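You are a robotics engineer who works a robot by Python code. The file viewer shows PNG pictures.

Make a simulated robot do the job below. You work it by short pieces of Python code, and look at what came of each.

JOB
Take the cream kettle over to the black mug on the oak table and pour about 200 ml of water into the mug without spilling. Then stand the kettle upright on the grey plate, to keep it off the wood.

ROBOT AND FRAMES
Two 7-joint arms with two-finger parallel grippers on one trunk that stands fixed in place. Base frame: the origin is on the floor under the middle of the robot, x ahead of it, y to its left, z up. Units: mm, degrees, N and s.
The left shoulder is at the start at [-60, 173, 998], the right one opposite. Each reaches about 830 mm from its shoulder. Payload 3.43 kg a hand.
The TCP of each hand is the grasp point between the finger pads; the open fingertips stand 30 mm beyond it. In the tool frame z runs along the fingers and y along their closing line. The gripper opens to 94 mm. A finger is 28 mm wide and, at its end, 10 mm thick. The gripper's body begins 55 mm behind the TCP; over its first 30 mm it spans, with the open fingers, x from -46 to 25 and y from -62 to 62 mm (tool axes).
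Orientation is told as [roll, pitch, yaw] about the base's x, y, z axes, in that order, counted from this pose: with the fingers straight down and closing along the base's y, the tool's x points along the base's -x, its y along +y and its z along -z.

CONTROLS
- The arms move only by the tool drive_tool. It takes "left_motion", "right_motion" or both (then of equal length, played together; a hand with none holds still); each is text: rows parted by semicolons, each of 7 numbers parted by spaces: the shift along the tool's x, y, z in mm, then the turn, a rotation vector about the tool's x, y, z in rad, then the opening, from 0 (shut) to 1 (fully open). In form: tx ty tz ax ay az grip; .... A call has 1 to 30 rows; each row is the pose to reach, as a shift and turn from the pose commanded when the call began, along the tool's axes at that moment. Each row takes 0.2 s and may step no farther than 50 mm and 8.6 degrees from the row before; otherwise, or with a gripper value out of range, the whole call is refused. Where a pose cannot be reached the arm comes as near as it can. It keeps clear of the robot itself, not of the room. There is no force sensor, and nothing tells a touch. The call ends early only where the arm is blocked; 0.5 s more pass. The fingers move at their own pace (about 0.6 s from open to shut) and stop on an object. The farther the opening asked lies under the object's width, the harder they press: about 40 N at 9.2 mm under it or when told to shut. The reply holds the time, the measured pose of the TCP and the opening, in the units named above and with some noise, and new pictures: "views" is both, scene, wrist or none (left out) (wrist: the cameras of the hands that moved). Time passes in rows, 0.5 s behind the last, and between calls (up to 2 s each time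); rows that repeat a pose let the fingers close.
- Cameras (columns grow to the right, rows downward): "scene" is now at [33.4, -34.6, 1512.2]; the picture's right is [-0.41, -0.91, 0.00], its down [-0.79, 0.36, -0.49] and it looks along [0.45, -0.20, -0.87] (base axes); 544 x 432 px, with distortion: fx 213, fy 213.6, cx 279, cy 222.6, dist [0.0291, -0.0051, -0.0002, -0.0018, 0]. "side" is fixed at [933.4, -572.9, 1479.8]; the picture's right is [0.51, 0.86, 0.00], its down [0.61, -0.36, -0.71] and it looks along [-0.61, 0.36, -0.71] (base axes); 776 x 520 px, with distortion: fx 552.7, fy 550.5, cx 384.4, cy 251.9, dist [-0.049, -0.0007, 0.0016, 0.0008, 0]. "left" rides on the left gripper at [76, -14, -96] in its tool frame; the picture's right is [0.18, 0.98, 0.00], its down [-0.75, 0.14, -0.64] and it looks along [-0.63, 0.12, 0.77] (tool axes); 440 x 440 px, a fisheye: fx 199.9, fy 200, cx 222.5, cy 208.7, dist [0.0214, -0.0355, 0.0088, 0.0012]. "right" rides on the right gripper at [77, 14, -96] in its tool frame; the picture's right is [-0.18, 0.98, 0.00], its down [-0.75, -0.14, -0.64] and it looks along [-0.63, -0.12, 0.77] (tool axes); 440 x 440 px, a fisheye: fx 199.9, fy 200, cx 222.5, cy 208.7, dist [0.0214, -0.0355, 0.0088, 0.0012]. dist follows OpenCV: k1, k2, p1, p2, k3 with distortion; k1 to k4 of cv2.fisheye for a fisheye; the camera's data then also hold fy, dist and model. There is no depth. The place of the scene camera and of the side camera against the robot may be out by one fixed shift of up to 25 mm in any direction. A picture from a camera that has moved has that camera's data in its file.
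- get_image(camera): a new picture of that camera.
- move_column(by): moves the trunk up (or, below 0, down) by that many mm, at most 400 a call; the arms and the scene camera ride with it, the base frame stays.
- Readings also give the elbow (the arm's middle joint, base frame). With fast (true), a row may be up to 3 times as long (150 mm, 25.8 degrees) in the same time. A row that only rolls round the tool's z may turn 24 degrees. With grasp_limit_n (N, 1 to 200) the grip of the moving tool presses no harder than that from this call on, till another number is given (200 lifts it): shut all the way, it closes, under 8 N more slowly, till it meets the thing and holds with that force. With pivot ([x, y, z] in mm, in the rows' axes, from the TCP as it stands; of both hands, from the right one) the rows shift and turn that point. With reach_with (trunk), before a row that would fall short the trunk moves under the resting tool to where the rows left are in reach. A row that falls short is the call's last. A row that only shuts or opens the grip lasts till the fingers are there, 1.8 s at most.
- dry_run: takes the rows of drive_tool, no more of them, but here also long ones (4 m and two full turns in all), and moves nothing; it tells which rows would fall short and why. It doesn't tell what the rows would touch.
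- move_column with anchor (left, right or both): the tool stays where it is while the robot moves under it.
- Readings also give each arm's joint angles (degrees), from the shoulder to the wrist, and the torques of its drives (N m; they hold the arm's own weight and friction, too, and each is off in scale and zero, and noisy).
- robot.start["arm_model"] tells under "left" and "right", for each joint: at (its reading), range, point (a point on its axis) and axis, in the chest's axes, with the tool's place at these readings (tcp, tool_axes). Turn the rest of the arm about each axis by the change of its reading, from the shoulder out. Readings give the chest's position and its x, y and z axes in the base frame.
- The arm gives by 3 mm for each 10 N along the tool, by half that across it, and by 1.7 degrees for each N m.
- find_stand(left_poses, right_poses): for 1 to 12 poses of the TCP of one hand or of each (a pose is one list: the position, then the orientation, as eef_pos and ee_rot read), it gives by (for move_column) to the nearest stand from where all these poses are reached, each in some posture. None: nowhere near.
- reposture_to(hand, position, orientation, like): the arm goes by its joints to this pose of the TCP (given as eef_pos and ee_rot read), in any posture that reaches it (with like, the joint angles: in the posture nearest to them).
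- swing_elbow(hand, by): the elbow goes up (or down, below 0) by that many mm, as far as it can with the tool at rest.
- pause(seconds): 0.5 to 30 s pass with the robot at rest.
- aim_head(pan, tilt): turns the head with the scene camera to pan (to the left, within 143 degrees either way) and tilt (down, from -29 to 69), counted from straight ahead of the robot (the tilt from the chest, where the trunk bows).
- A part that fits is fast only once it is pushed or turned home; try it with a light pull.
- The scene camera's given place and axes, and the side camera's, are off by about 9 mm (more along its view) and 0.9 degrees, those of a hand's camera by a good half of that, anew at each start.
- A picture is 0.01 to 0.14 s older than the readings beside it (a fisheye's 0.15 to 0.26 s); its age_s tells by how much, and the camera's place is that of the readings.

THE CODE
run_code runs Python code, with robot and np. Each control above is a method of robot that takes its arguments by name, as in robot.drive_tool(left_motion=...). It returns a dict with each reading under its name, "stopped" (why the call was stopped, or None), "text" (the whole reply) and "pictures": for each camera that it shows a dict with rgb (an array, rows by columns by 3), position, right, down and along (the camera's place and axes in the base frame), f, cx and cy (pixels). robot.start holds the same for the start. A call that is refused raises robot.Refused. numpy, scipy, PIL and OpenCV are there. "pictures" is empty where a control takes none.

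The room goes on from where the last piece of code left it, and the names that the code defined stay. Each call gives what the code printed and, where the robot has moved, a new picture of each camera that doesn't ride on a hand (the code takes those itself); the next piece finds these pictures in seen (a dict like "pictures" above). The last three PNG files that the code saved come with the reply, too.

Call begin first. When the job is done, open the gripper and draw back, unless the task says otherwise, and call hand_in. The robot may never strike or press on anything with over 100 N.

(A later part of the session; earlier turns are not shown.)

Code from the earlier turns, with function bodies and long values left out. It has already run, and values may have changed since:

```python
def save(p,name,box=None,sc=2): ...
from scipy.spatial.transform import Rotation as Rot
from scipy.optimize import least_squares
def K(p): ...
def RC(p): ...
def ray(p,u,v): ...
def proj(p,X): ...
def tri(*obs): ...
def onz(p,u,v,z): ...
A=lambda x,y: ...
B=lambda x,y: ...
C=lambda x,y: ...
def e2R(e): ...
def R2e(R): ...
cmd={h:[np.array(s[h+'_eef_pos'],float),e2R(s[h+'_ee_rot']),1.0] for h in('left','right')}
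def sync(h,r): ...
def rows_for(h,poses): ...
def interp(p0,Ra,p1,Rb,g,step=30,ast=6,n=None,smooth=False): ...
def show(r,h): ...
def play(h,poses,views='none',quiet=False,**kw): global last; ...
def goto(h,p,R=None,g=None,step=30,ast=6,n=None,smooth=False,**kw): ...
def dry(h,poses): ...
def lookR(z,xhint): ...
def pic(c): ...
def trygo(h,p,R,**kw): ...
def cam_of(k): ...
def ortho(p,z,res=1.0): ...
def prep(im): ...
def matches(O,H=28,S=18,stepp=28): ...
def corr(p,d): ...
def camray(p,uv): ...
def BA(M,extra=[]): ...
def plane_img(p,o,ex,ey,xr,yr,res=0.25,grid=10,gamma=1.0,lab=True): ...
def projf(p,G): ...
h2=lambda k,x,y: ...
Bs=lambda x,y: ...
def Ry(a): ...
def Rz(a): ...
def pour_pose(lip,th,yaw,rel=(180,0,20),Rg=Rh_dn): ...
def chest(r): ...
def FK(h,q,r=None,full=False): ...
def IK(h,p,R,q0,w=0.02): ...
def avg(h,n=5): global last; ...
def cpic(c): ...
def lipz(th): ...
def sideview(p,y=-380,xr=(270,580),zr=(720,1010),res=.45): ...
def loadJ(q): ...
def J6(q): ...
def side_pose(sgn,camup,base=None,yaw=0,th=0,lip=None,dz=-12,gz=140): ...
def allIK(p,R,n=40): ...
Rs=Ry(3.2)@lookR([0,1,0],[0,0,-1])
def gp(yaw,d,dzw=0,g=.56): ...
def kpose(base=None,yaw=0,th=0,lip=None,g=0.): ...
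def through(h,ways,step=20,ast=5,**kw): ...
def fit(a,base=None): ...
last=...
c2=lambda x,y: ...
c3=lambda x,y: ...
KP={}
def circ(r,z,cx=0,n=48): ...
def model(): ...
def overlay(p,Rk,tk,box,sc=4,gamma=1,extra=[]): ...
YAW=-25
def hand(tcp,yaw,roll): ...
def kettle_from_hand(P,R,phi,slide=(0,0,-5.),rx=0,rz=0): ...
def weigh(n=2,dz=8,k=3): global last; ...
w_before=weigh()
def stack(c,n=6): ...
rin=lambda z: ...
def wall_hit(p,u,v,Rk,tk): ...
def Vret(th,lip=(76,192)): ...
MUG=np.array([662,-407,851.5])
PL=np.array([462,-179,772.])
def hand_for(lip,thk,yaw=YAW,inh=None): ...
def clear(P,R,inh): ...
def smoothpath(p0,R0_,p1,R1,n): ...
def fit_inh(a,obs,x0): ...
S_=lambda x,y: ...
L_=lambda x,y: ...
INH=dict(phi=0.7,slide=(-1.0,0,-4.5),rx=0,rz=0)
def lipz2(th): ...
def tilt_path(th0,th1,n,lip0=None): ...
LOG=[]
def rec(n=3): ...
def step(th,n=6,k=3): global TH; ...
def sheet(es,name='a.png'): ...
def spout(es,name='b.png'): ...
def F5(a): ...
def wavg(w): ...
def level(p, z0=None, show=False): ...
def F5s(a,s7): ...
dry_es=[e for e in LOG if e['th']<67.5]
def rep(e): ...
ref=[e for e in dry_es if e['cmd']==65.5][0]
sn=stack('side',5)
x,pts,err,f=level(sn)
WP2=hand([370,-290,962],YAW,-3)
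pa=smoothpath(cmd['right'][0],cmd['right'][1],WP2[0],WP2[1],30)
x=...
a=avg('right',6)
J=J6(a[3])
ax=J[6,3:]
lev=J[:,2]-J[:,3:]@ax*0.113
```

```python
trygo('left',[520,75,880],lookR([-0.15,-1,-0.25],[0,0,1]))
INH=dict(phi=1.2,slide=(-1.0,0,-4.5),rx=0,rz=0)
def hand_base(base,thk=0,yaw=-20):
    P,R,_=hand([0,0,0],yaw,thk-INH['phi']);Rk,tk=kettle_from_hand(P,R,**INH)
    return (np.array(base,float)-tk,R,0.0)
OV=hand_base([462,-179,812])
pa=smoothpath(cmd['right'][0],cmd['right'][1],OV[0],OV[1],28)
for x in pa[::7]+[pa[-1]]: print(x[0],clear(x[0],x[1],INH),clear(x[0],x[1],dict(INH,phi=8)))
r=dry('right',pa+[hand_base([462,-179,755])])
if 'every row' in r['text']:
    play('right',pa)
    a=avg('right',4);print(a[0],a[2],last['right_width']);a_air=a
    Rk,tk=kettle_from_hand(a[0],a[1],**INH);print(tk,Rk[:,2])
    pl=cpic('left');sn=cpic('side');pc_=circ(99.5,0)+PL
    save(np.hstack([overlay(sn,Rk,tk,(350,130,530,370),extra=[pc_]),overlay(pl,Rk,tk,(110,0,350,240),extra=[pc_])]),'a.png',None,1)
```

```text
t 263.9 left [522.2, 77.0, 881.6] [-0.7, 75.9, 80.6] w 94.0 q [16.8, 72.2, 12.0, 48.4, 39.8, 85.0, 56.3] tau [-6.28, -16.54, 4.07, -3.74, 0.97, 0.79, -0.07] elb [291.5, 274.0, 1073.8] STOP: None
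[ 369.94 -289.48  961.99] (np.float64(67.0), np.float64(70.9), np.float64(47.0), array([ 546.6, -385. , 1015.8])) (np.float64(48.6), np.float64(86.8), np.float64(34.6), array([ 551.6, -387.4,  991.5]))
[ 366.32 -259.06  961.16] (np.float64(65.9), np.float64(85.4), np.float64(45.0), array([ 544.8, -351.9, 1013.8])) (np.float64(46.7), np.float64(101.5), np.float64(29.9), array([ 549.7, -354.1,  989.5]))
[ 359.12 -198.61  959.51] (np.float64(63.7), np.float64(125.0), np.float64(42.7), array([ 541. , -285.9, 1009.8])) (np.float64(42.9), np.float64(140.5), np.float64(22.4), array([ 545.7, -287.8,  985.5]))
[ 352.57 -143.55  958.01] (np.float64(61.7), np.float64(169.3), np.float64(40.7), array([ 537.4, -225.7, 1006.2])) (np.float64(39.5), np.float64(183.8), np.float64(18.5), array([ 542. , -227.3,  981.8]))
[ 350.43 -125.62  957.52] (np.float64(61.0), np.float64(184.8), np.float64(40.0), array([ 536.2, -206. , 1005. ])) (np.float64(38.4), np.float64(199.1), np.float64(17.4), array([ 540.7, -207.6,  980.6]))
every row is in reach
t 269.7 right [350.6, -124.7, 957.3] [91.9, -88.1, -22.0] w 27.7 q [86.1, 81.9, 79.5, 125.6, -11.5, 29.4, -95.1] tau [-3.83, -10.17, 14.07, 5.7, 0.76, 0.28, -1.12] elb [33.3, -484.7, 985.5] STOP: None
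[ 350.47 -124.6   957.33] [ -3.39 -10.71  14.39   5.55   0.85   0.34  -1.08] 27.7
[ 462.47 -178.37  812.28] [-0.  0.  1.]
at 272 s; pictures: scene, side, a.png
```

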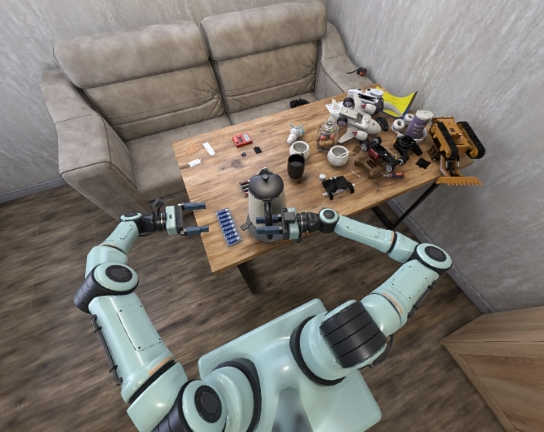

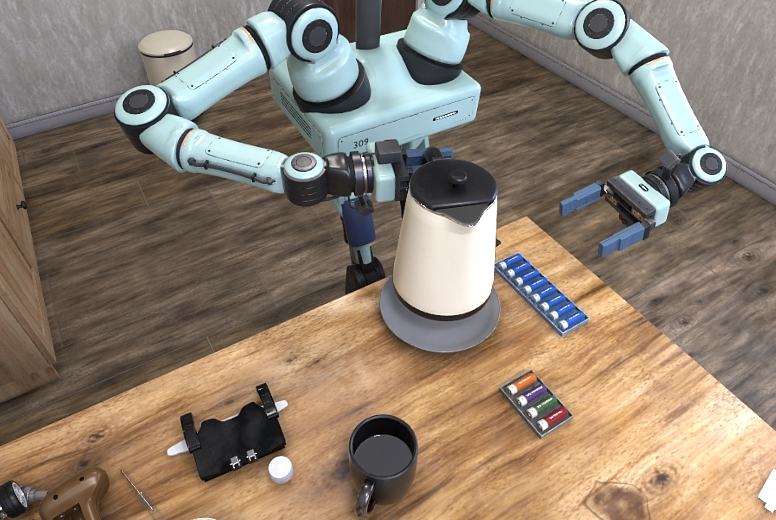

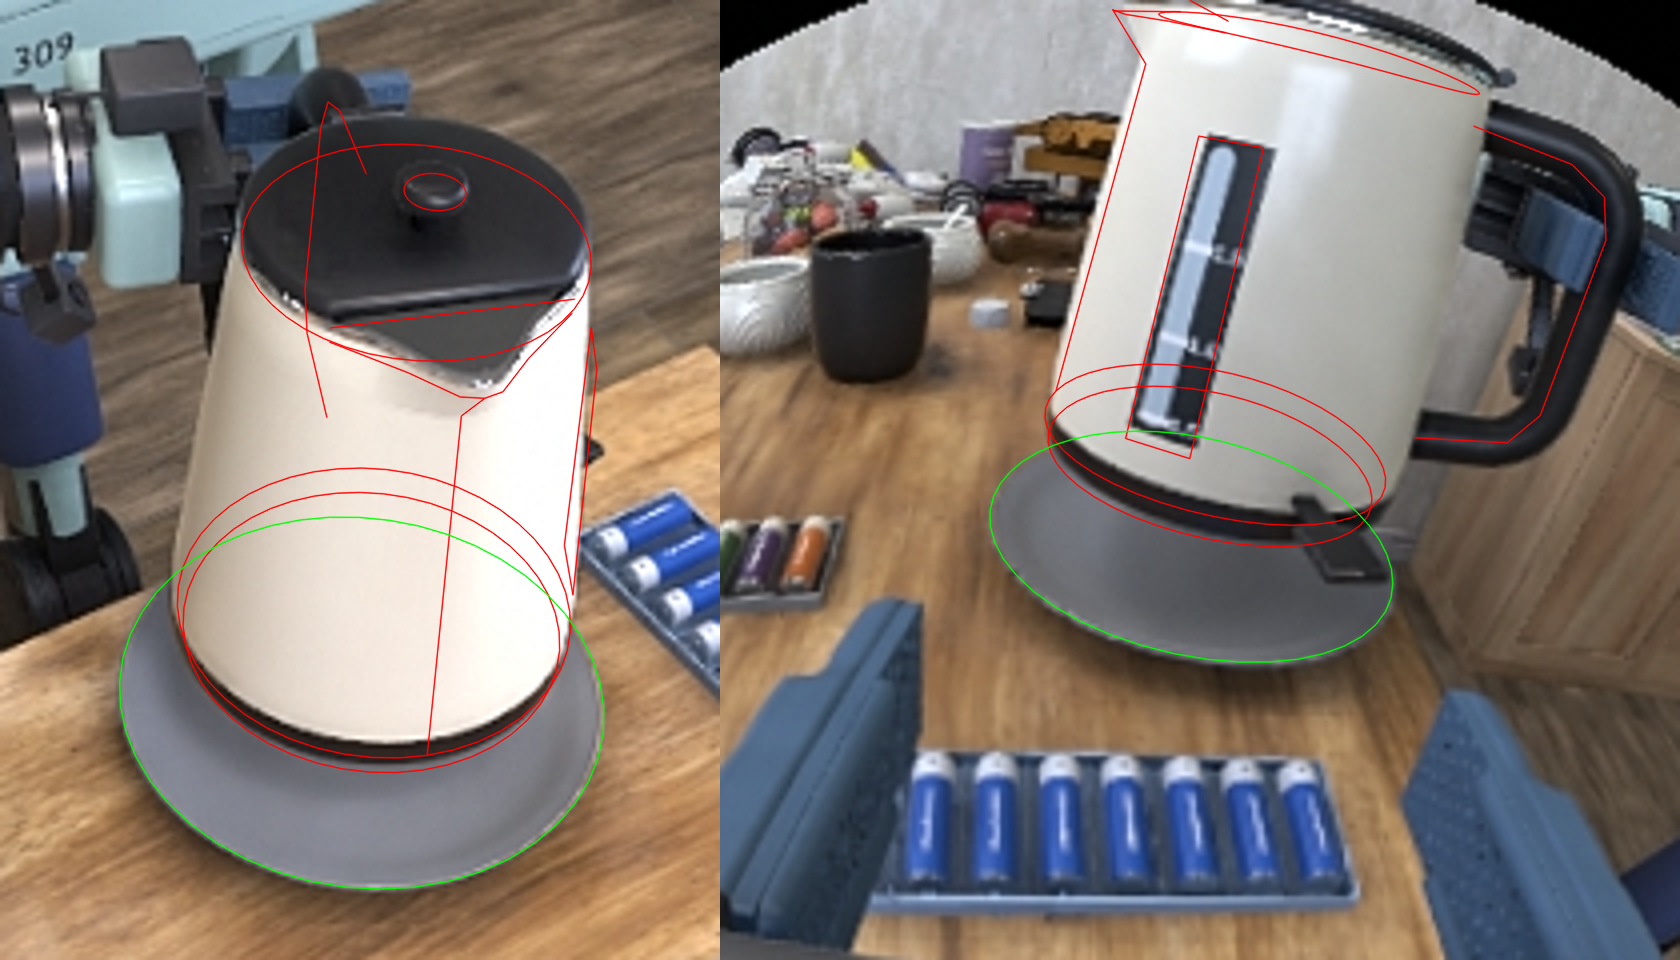

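```python
BX=[464.5,-179.5]
h=hand_base(BX+[776]);goto('right',h[0],h[1],n=10,smooth=True,quiet=True)
a0=avg('right',2);print(776,a0[0],a0[2])
z=776
while z>748:
    z-=2;h=hand_base(BX+[z]);goto('right',h[0],h[1],n=2,quiet=True);a=avg('right',2)
    print(z,a[0],a[2],last['right_width'])
    if abs(a[2][6]-0.03)<0.25 or a0[2][2]-a[2][2]>6.0: break
pl=cpic('left');sn=cpic('side');Rk,tk=kettle_from_hand(a[0],a[1],**INH);print(tk,Rk[:,2])
save(np.hstack([overlay(sn,None,tk,(350,130,530,370),extra=[pc_]),overlay(pl,None,tk,(110,0,350,240),extra=[pc_])]),'a.png',None,1)
```

```text
776 [ 351.9 -126.   921.5] [ -3.5  -10.75  14.12   7.14   0.98   0.52  -1.09]
774 [ 353.1  -125.4   919.55] [ -3.5  -10.65  14.13   7.2    1.     0.52  -1.08] 27.7
772 [ 353.9  -127.15  915.15] [ -3.46 -10.53  14.12   7.28   1.02   0.55  -1.08] 27.7
770 [ 352.35 -127.3   914.7 ] [ -3.51 -10.57  14.13   7.36   1.01   0.55  -1.08] 27.7
768 [ 353.3 -124.5  913.5] [ -3.47 -10.5   14.1    7.42   1.02   0.55  -1.08] 27.7
766 [ 352.8 -125.5  911.7] [ -3.51 -10.48  14.07   7.53   1.     0.55  -1.08] 27.8
764 [ 352.55 -125.9   910.4 ] [ -3.49 -10.43  14.04   7.55   1.02   0.58  -1.08] 27.8
762 [ 353.1  -126.4   908.05] [ -3.49 -10.5   14.05   7.66   1.04   0.59  -1.1 ] 27.8
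760 [ 354.25 -125.65  904.7 ] [ -3.51 -10.63  14.04   7.72   1.05   0.59  -1.09] 27.8
758 [ 352.8 -126.   904.4] [ -3.03 -10.78  12.25   6.14   0.73   0.27  -0.89] 27.8
756 [ 352.4  -126.8   904.45] [ -2.51 -10.27  10.79   4.93   0.55   0.07  -0.73] 27.8
754 [ 352.3  -126.05  901.75] [ -3.07 -10.43   9.84   4.88   0.57   0.22  -0.54] 27.2
752 [ 351.5  -126.45  899.75] [-2.52 -9.91  8.84  3.93  0.24 -0.07 -0.49] 27.5
750 [ 349.95 -126.1   899.55] [-2.31 -9.91  7.56  1.96 -0.02 -0.41 -0.35] 27.5
[ 465.74 -181.06  757.97] [-0.03  0.01  1.  ]
at 298 s; pictures: scene, side, a.png
```

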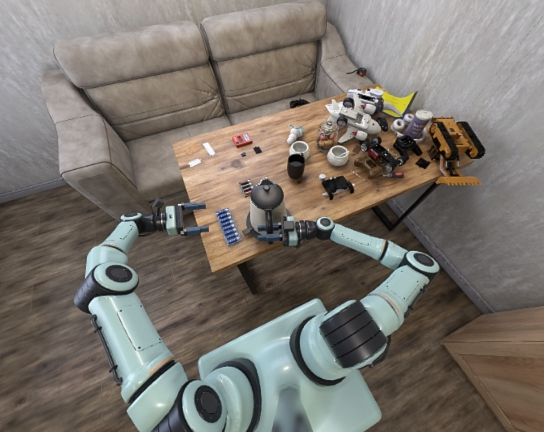

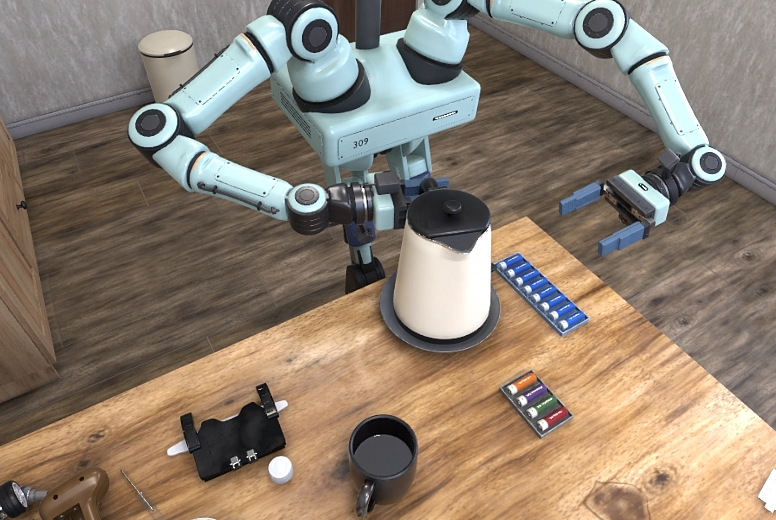

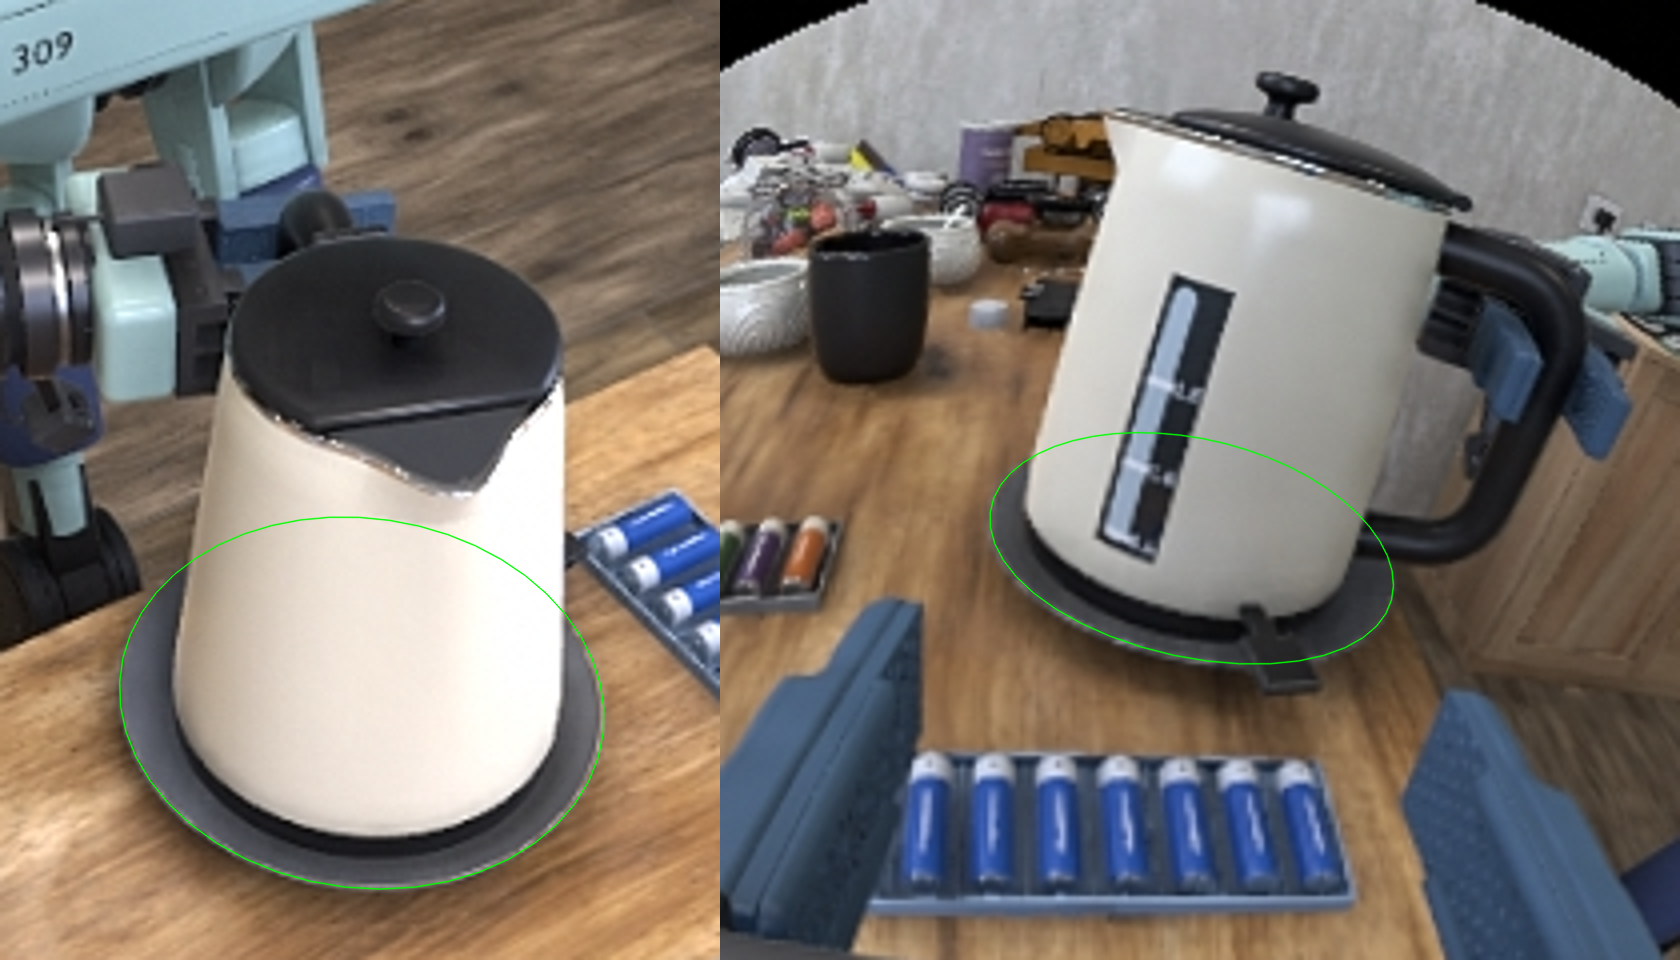

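```python
p0,Rr,_=cmd['right']
play('right',[(p0+[0,0,d],Rr,g_) for d,g_ in[(0,.15),(0,.2),(.5,.24),(1,.27),(1.5,.3),(2,.33),(2,.36),(2,.42),(2,.5),(2,.56),(2,.56)]])
a=avg('right',2);print(a[0],a[2],last['right_width'])
pl=cpic('left');sn=cpic('side');pr=cpic('right');save(pr,'b.png',None,1.5)
Rk=Rz(-20);tk=np.array([462,-179,760.])
save(np.hstack([overlay(sn,Rk,tk,(350,130,530,370),extra=[pc_]),overlay(pl,Rk,tk,(110,0,350,240),extra=[pc_])]),'a.png',None,1)
```

```text
t 300.5 right [352.2, -126.1, 896.7] [85.8, -87.9, -15.9] w 53.0 q [85.8, 88.1, 73.1, 120.0, -15.4, 32.6, -100.2] tau [-1.62, -10.47, 7.46, 3.95, 0.87, 0.18, 0.04] elb [29.9, -472.0, 948.7] STOP: None
[ 352.2 -126.1  896.7] [ -1.62 -10.     7.31   3.79   0.85   0.2    0.04] 53.0
at 302 s; pictures: scene, side, b.png, a.png
```

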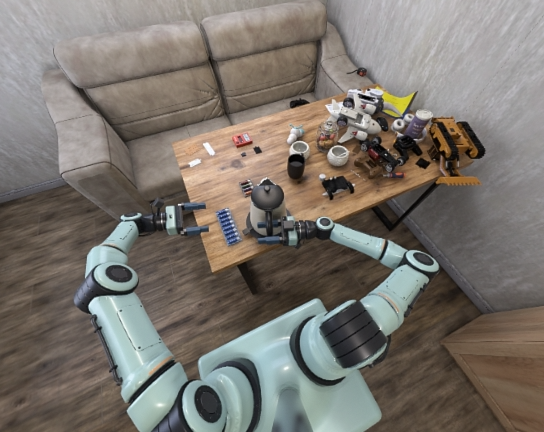

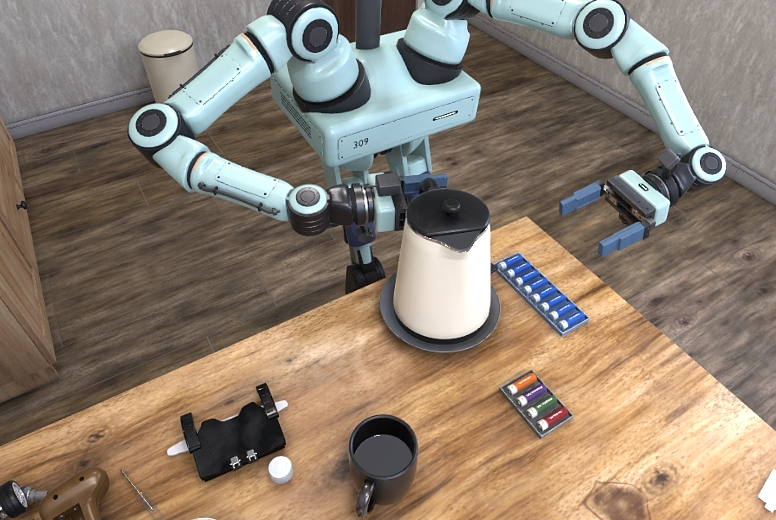

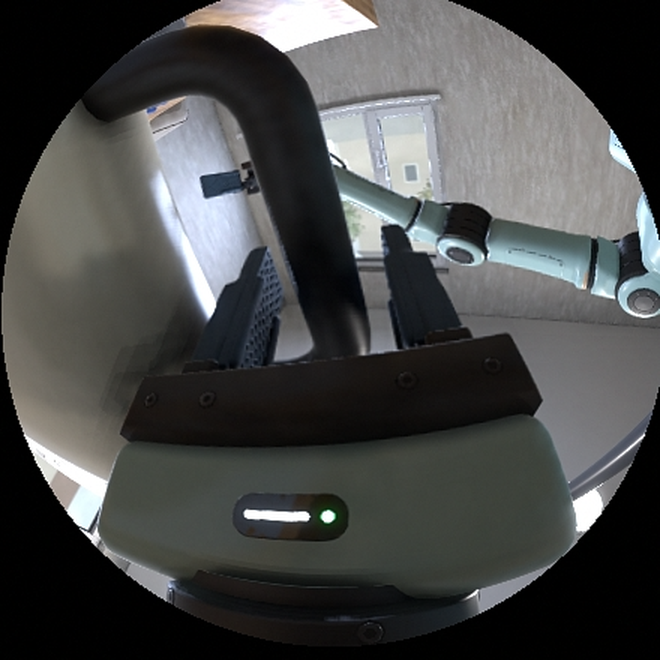

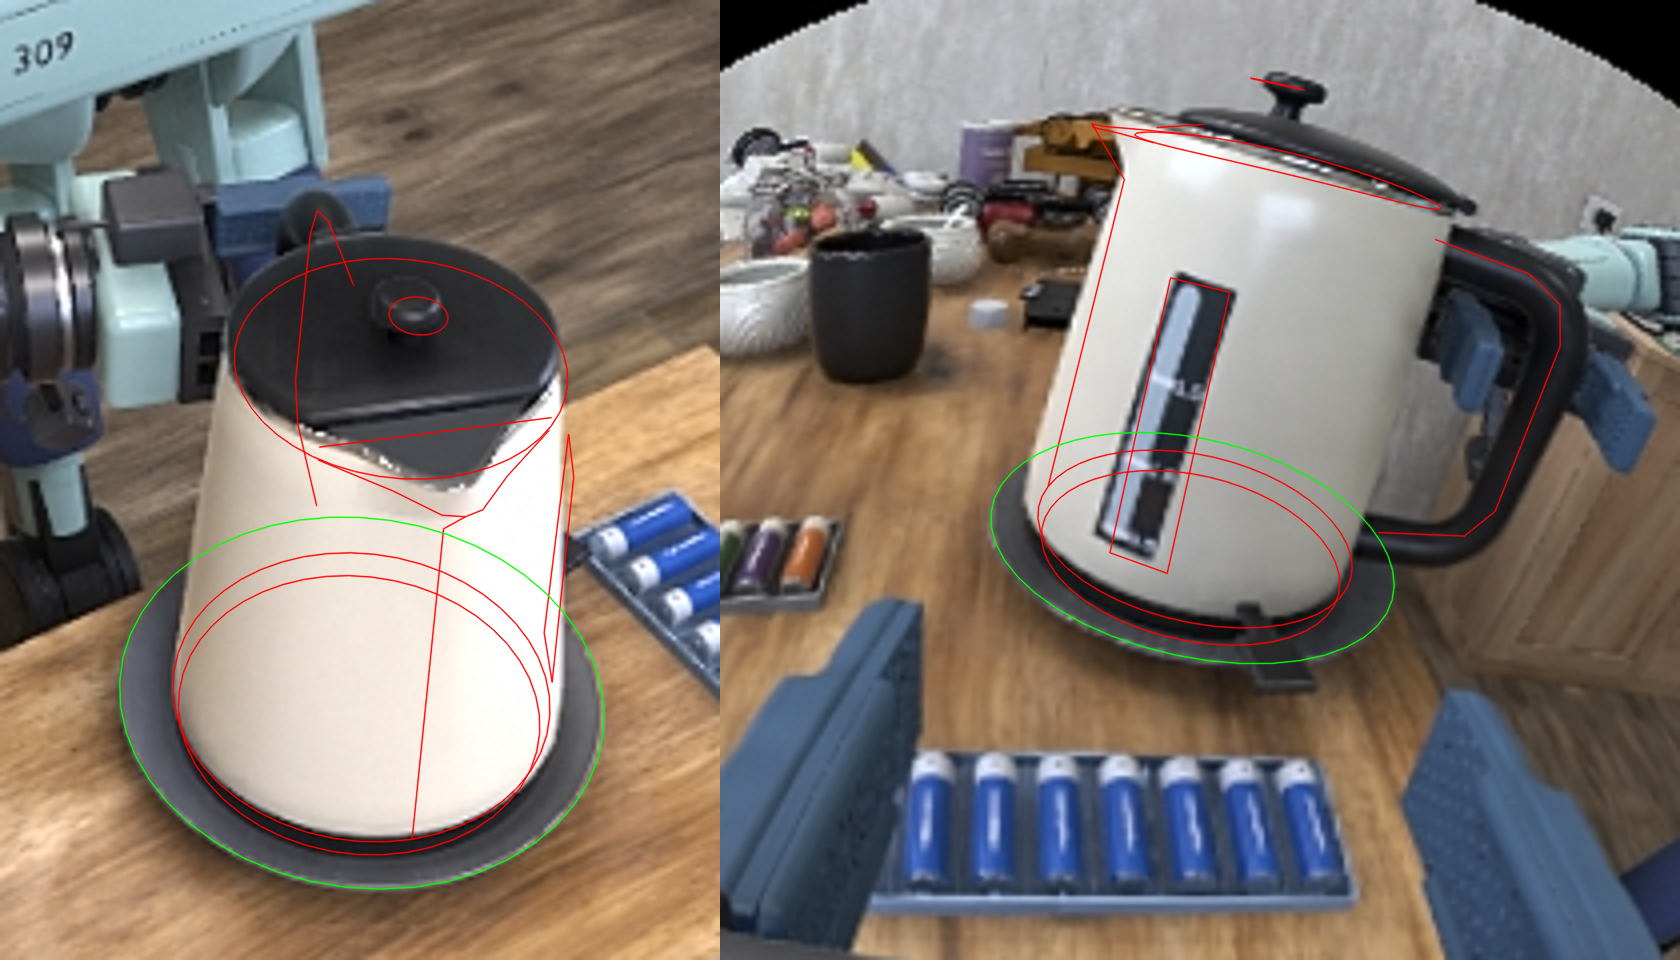

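```python
def fit_k(obs,x0):
    def f(x):
        Rk=Rz(x[5])@Rot.from_euler('xy',x[3:5],degrees=True).as_matrix()
        return np.concatenate([projf(p,Rk@KP[k]+x[:3])[0]-uv for p,k,uv in obs])
    r=least_squares(f,np.array(x0,float));print('base',r.x[:3],'roll,pitch,yaw',r.x[3:],'res',r.fun.round(1));return r.x
S_=lambda x,y:np.array([350+(x+.5)/4-.5,130+(y+.5)/4-.5]);L_=lambda x,y:np.array([110+(x-720+.5)/4-.5,(y+.5)/4-.5])
obs=[(sn,'knob',S_(408,301)),(sn,'tip',S_(456,492)),(sn,'eR',S_(303,421)),(sn,'eL',S_(545,395)),
     (pl,'TL',L_(1178,273)),(pl,'TR',L_(1237,293)),(pl,'BR',L_(1154,561)),(pl,'BL',L_(1094,536)),(pl,'tip',L_(1112,111)),(pl,'knob',L_(1296,78))]
x=fit_k(obs,[462,-179,760,0,0,-20])
Rk=Rz(x[5])@Rot.from_euler('xy',x[3:5],degrees=True).as_matrix()
save(np.hstack([overlay(sn,Rk,x[:3],(350,130,530,370),extra=[pc_]),overlay(pl,Rk,x[:3],(110,0,350,240),extra=[pc_])]),'a.png',None,1)
ex=Rz(-20)@[1,0,0]
save(plane_img(pl,[462,-179,0],ex,[0,0,1],(-160,120),(720,1000),res=.3,gamma=.6),'b.png',None,1)
```

```text
base [ 468.22 -186.76  762.25] roll,pitch,yaw [ -1.07  -4.35 -20.68] res [ 0.4 -1.5 -0.2 -1.1  1.5  1.7 -1.   2.2  0.1 -0.5 -0.3 -0.8 -0.3 -0.1  0.9  0.1 -0.1 -0.6  1.   1.2]
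at 302 s; pictures: a.png, b.png
```

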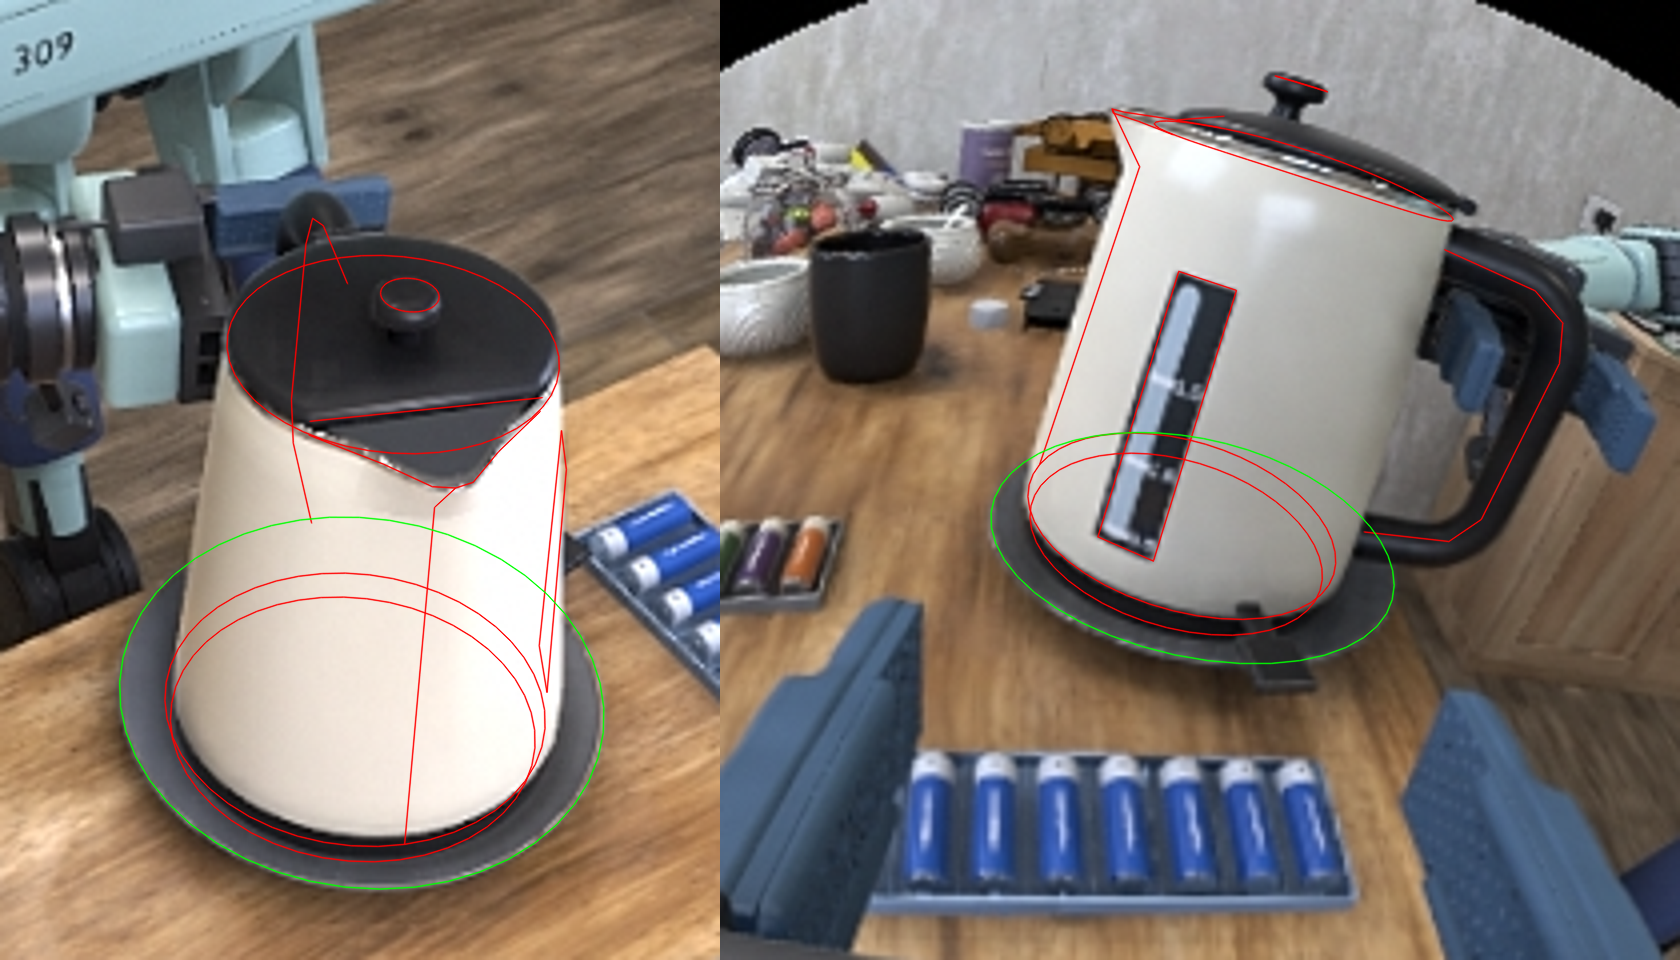

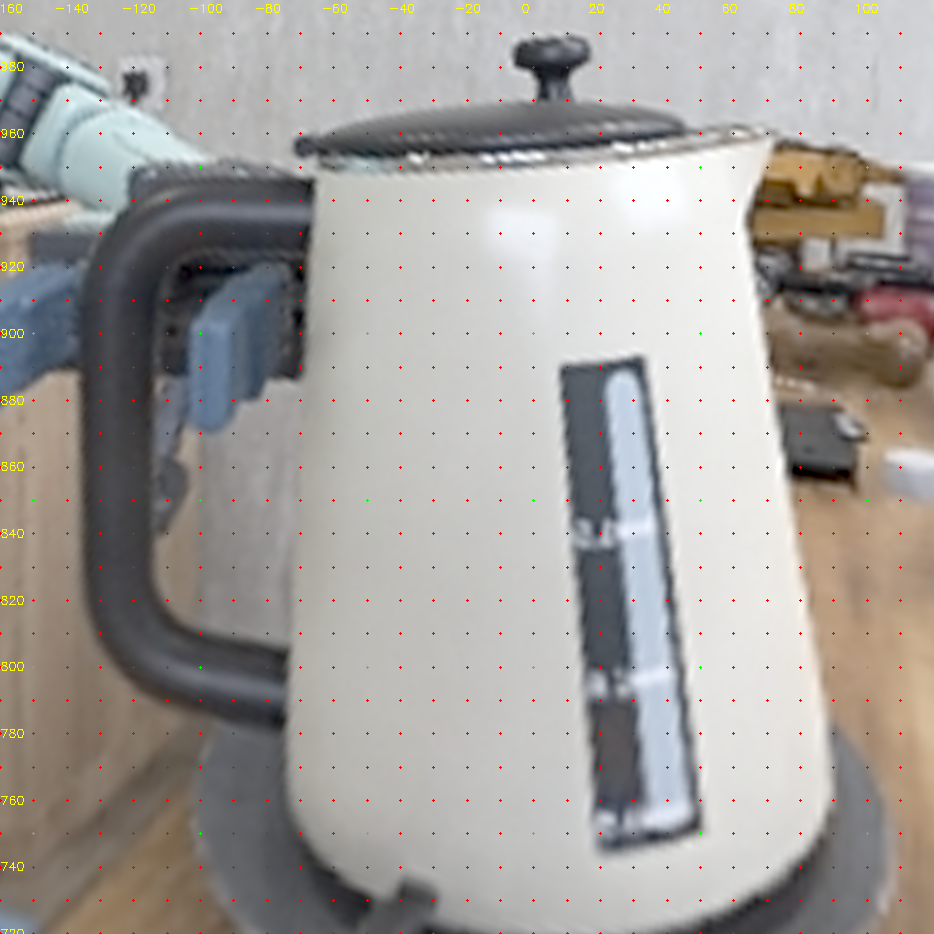

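```python
ex=Rz(-20)@np.array([1.,0,0]);ey=Rz(-20)@np.array([0,1.,0])
pR=np.array([462,-179,895.])-124.3*ex+12*ey;RR=Rz(-20)@Ry(-3.9)@Rs
goto('right',pR,RR,n=4,quiet=True)
goto('right',pR,g=0.34,n=3,quiet=True)
goto('right',pR,g=0.0,n=3)
# lift, rolling level about the grip
pU=pR+[0,0,26];RU=Rz(-20)@Ry(-2.0)@Rs
goto('right',pU,RU,n=12,smooth=True)
a=avg('right',3);print(a[0],a[2],last['right_width'])
def look():
    pl=cpic('left');sn=cpic('side')
    A_=plane_img(pl,[462,-179,0],ex,[0,0,1],(-160,120),(700,1010),res=.35,gamma=.6)
    B_=plane_img(sn,[462,-179,0],ey,[0,0,1],(-130,130),(700,1010),res=.35,gamma=.8)
    save(np.hstack([A_,B_]),'b.png',None,1);return pl,sn
pl,sn=look()
Rk,tk=kettle_from_hand(a[0],a[1],**INH);print(tk,Rk[:,2])
save(np.hstack([overlay(sn,Rk,tk,(350,130,530,370),extra=[pc_]),overlay(pl,Rk,tk,(110,0,350,240),extra=[pc_])]),'a.png',None,1)
```

```text
t 304.6 right [348.6, -124.5, 894.5] [-87.9, -89.4, 157.6] w 27.2 q [86.4, 89.1, 73.0, 120.3, -16.9, 32.7, -102.4] tau [-1.87, -10.02, 6.6, 4.93, 0.57, 0.52, -0.06] elb [26.3, -472.1, 944.5] STOP: None
t 307.3 right [350.2, -123.7, 920.4] [99.0, -88.4, -29.0] w 29.2 q [86.2, 86.2, 75.4, 122.6, -14.4, 31.4, -98.6] tau [-3.25, -9.95, 14.2, 7.36, 0.96, 0.58, -1.06] elb [27.8, -476.3, 957.8] STOP: None
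[ 349.7  -123.9   921.33] [ -3.48 -10.49  14.02   7.23   1.     0.48  -1.04] 29.5
[ 463.05 -177.89  777.43] [-0.01  0.    1.  ]
at 309 s; pictures: scene, side, b.png, a.png
```

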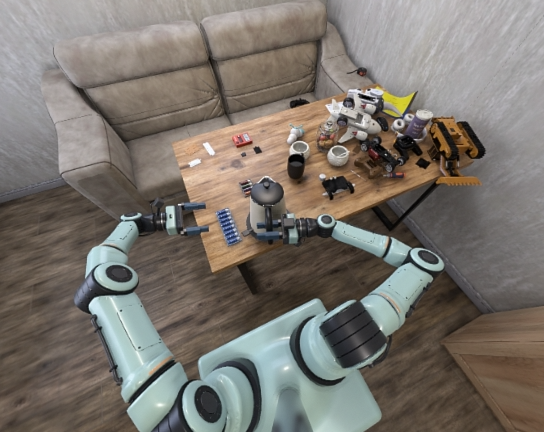

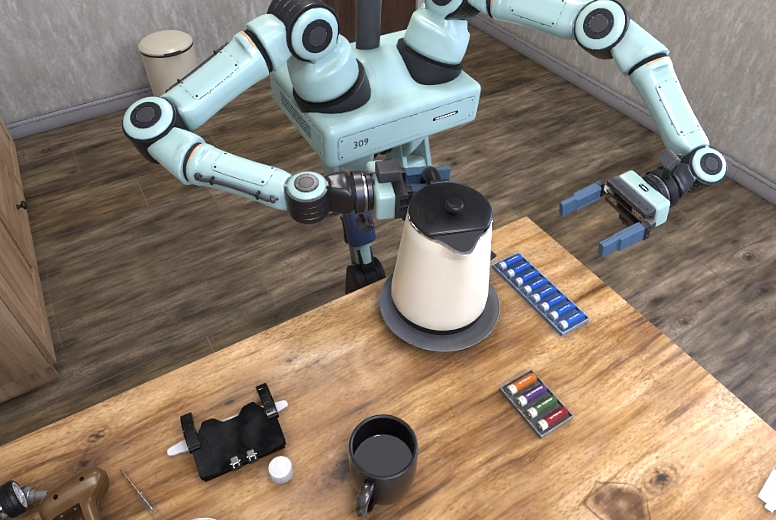

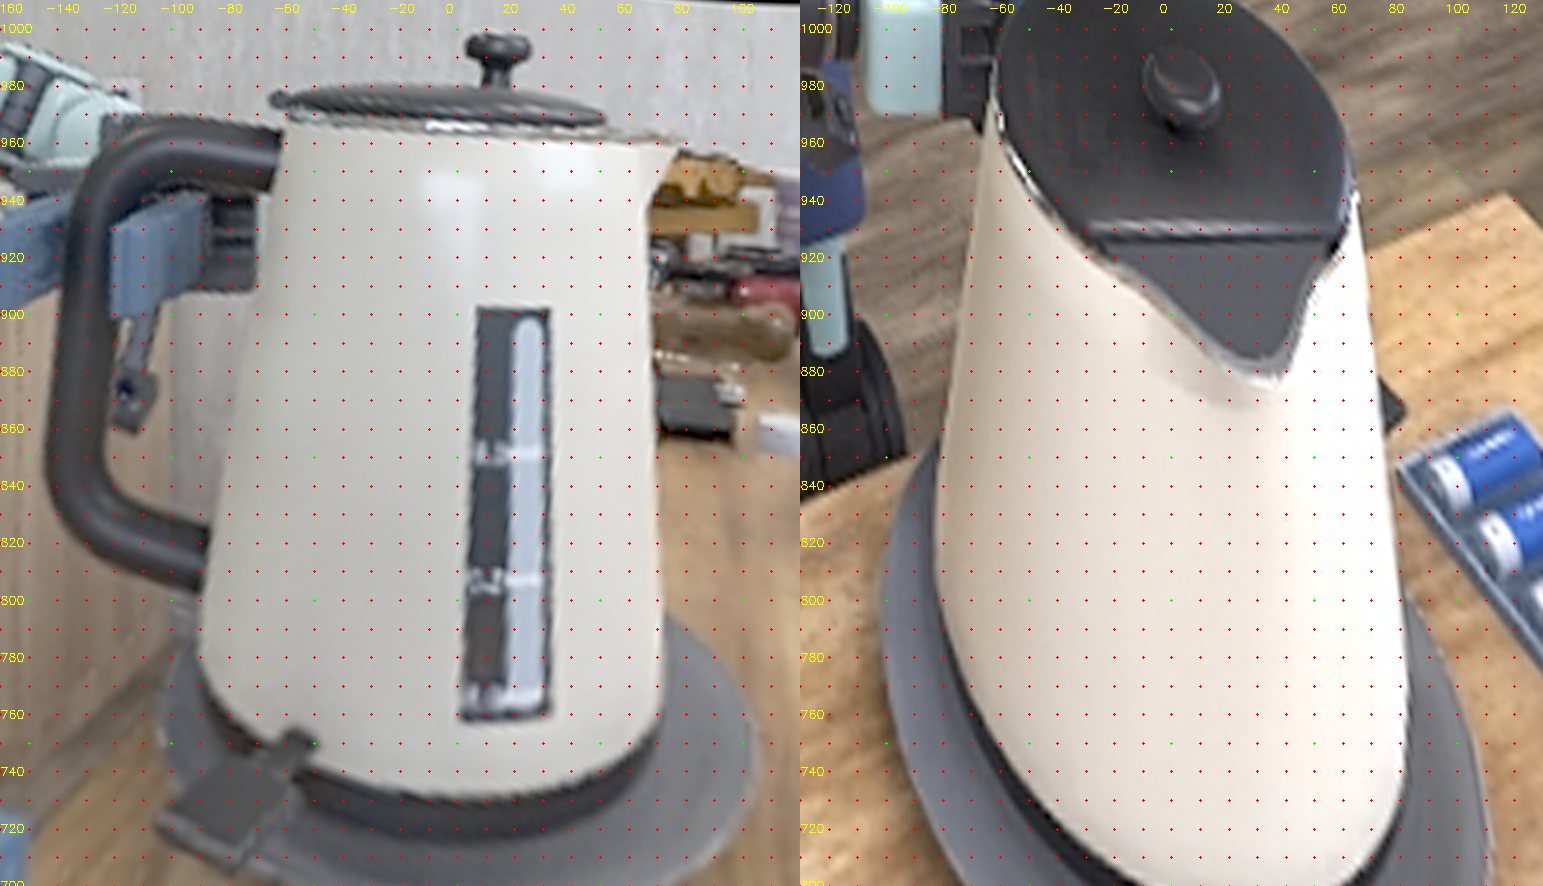

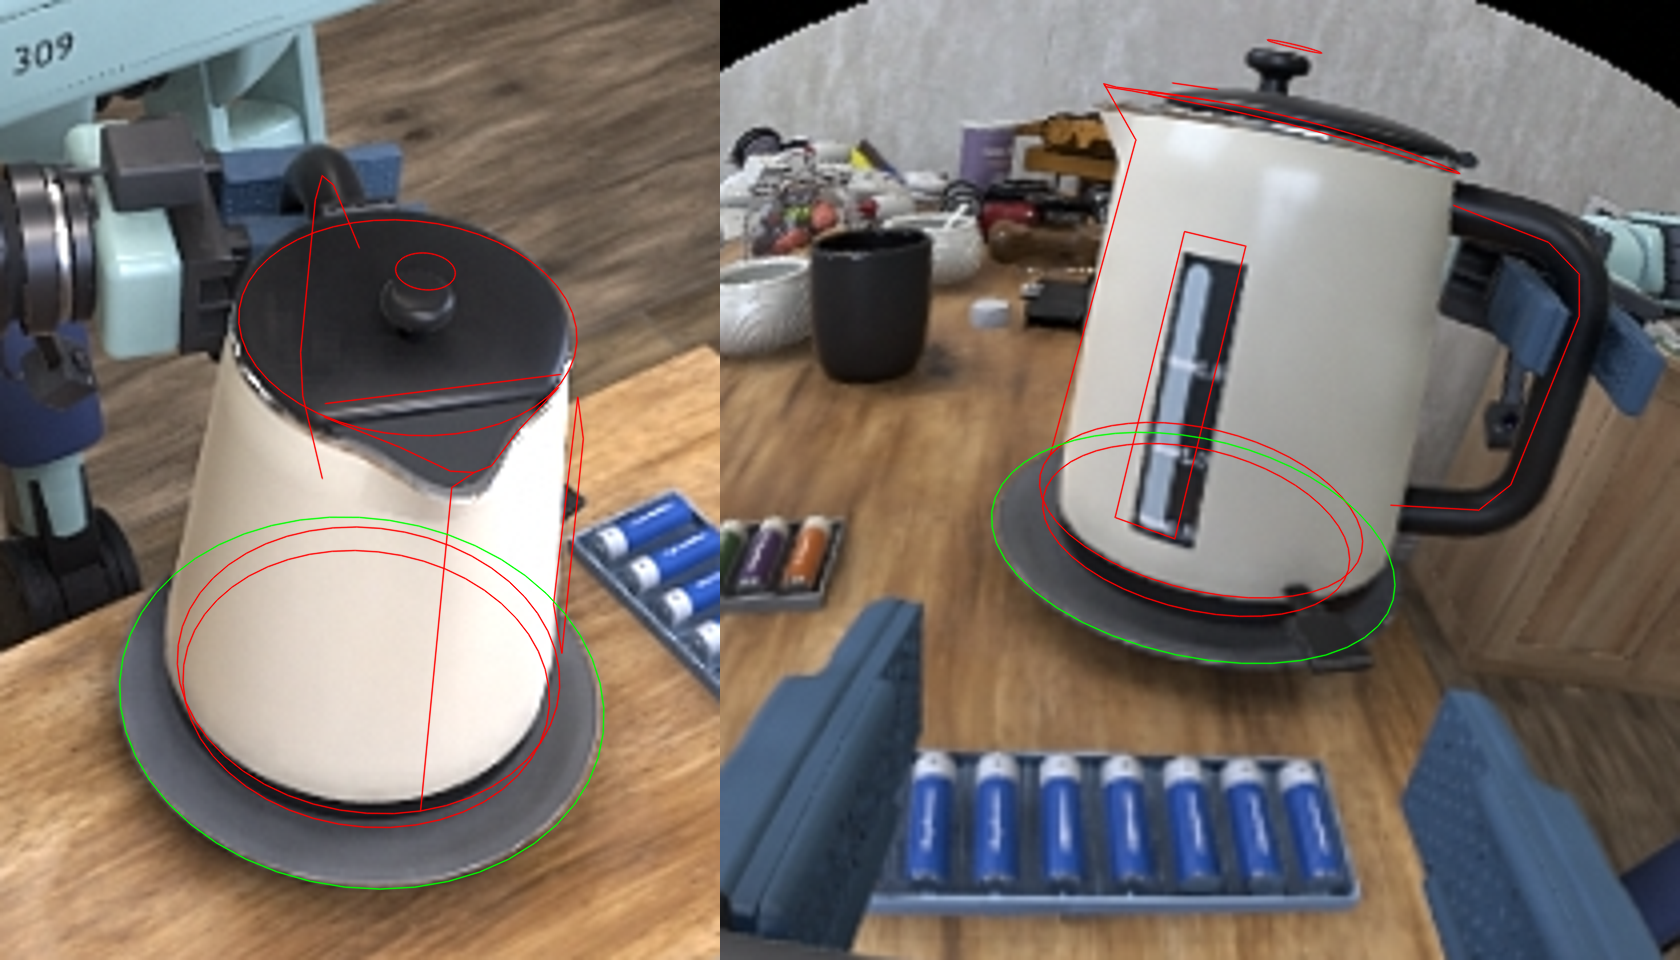

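```python
goto('right',pU+[0,0,-3]+1.0*ex,Rz(-20)@Ry(-5.6)@Rs,n=8,smooth=True)
a=avg('right',3);print(a[0],a[2],last['right_width'])
pl,sn=look()
Rk=Rz(-20);tk=np.array([462,-179,778.])
save(np.hstack([overlay(sn,Rk,tk,(350,130,530,370),extra=[pc_]),overlay(pl,Rk,tk,(110,0,350,240),extra=[pc_])]),'a.png',None,1)
```

```text
t 310.7 right [351.2, -125.5, 916.8] [-91.5, -87.9, 161.3] w 29.5 q [86.3, 87.0, 75.6, 122.3, -16.2, 31.7, -101.0] tau [-3.07, -10.36, 13.87, 7.75, 1.01, 0.4, -1.11] elb [29.5, -476.3, 955.6] STOP: None
[ 351.07 -125.57  916.87] [ -3.48 -10.34  14.     7.42   1.02   0.45  -1.09] 29.5
at 312 s; pictures: scene, side, b.png, a.png
```

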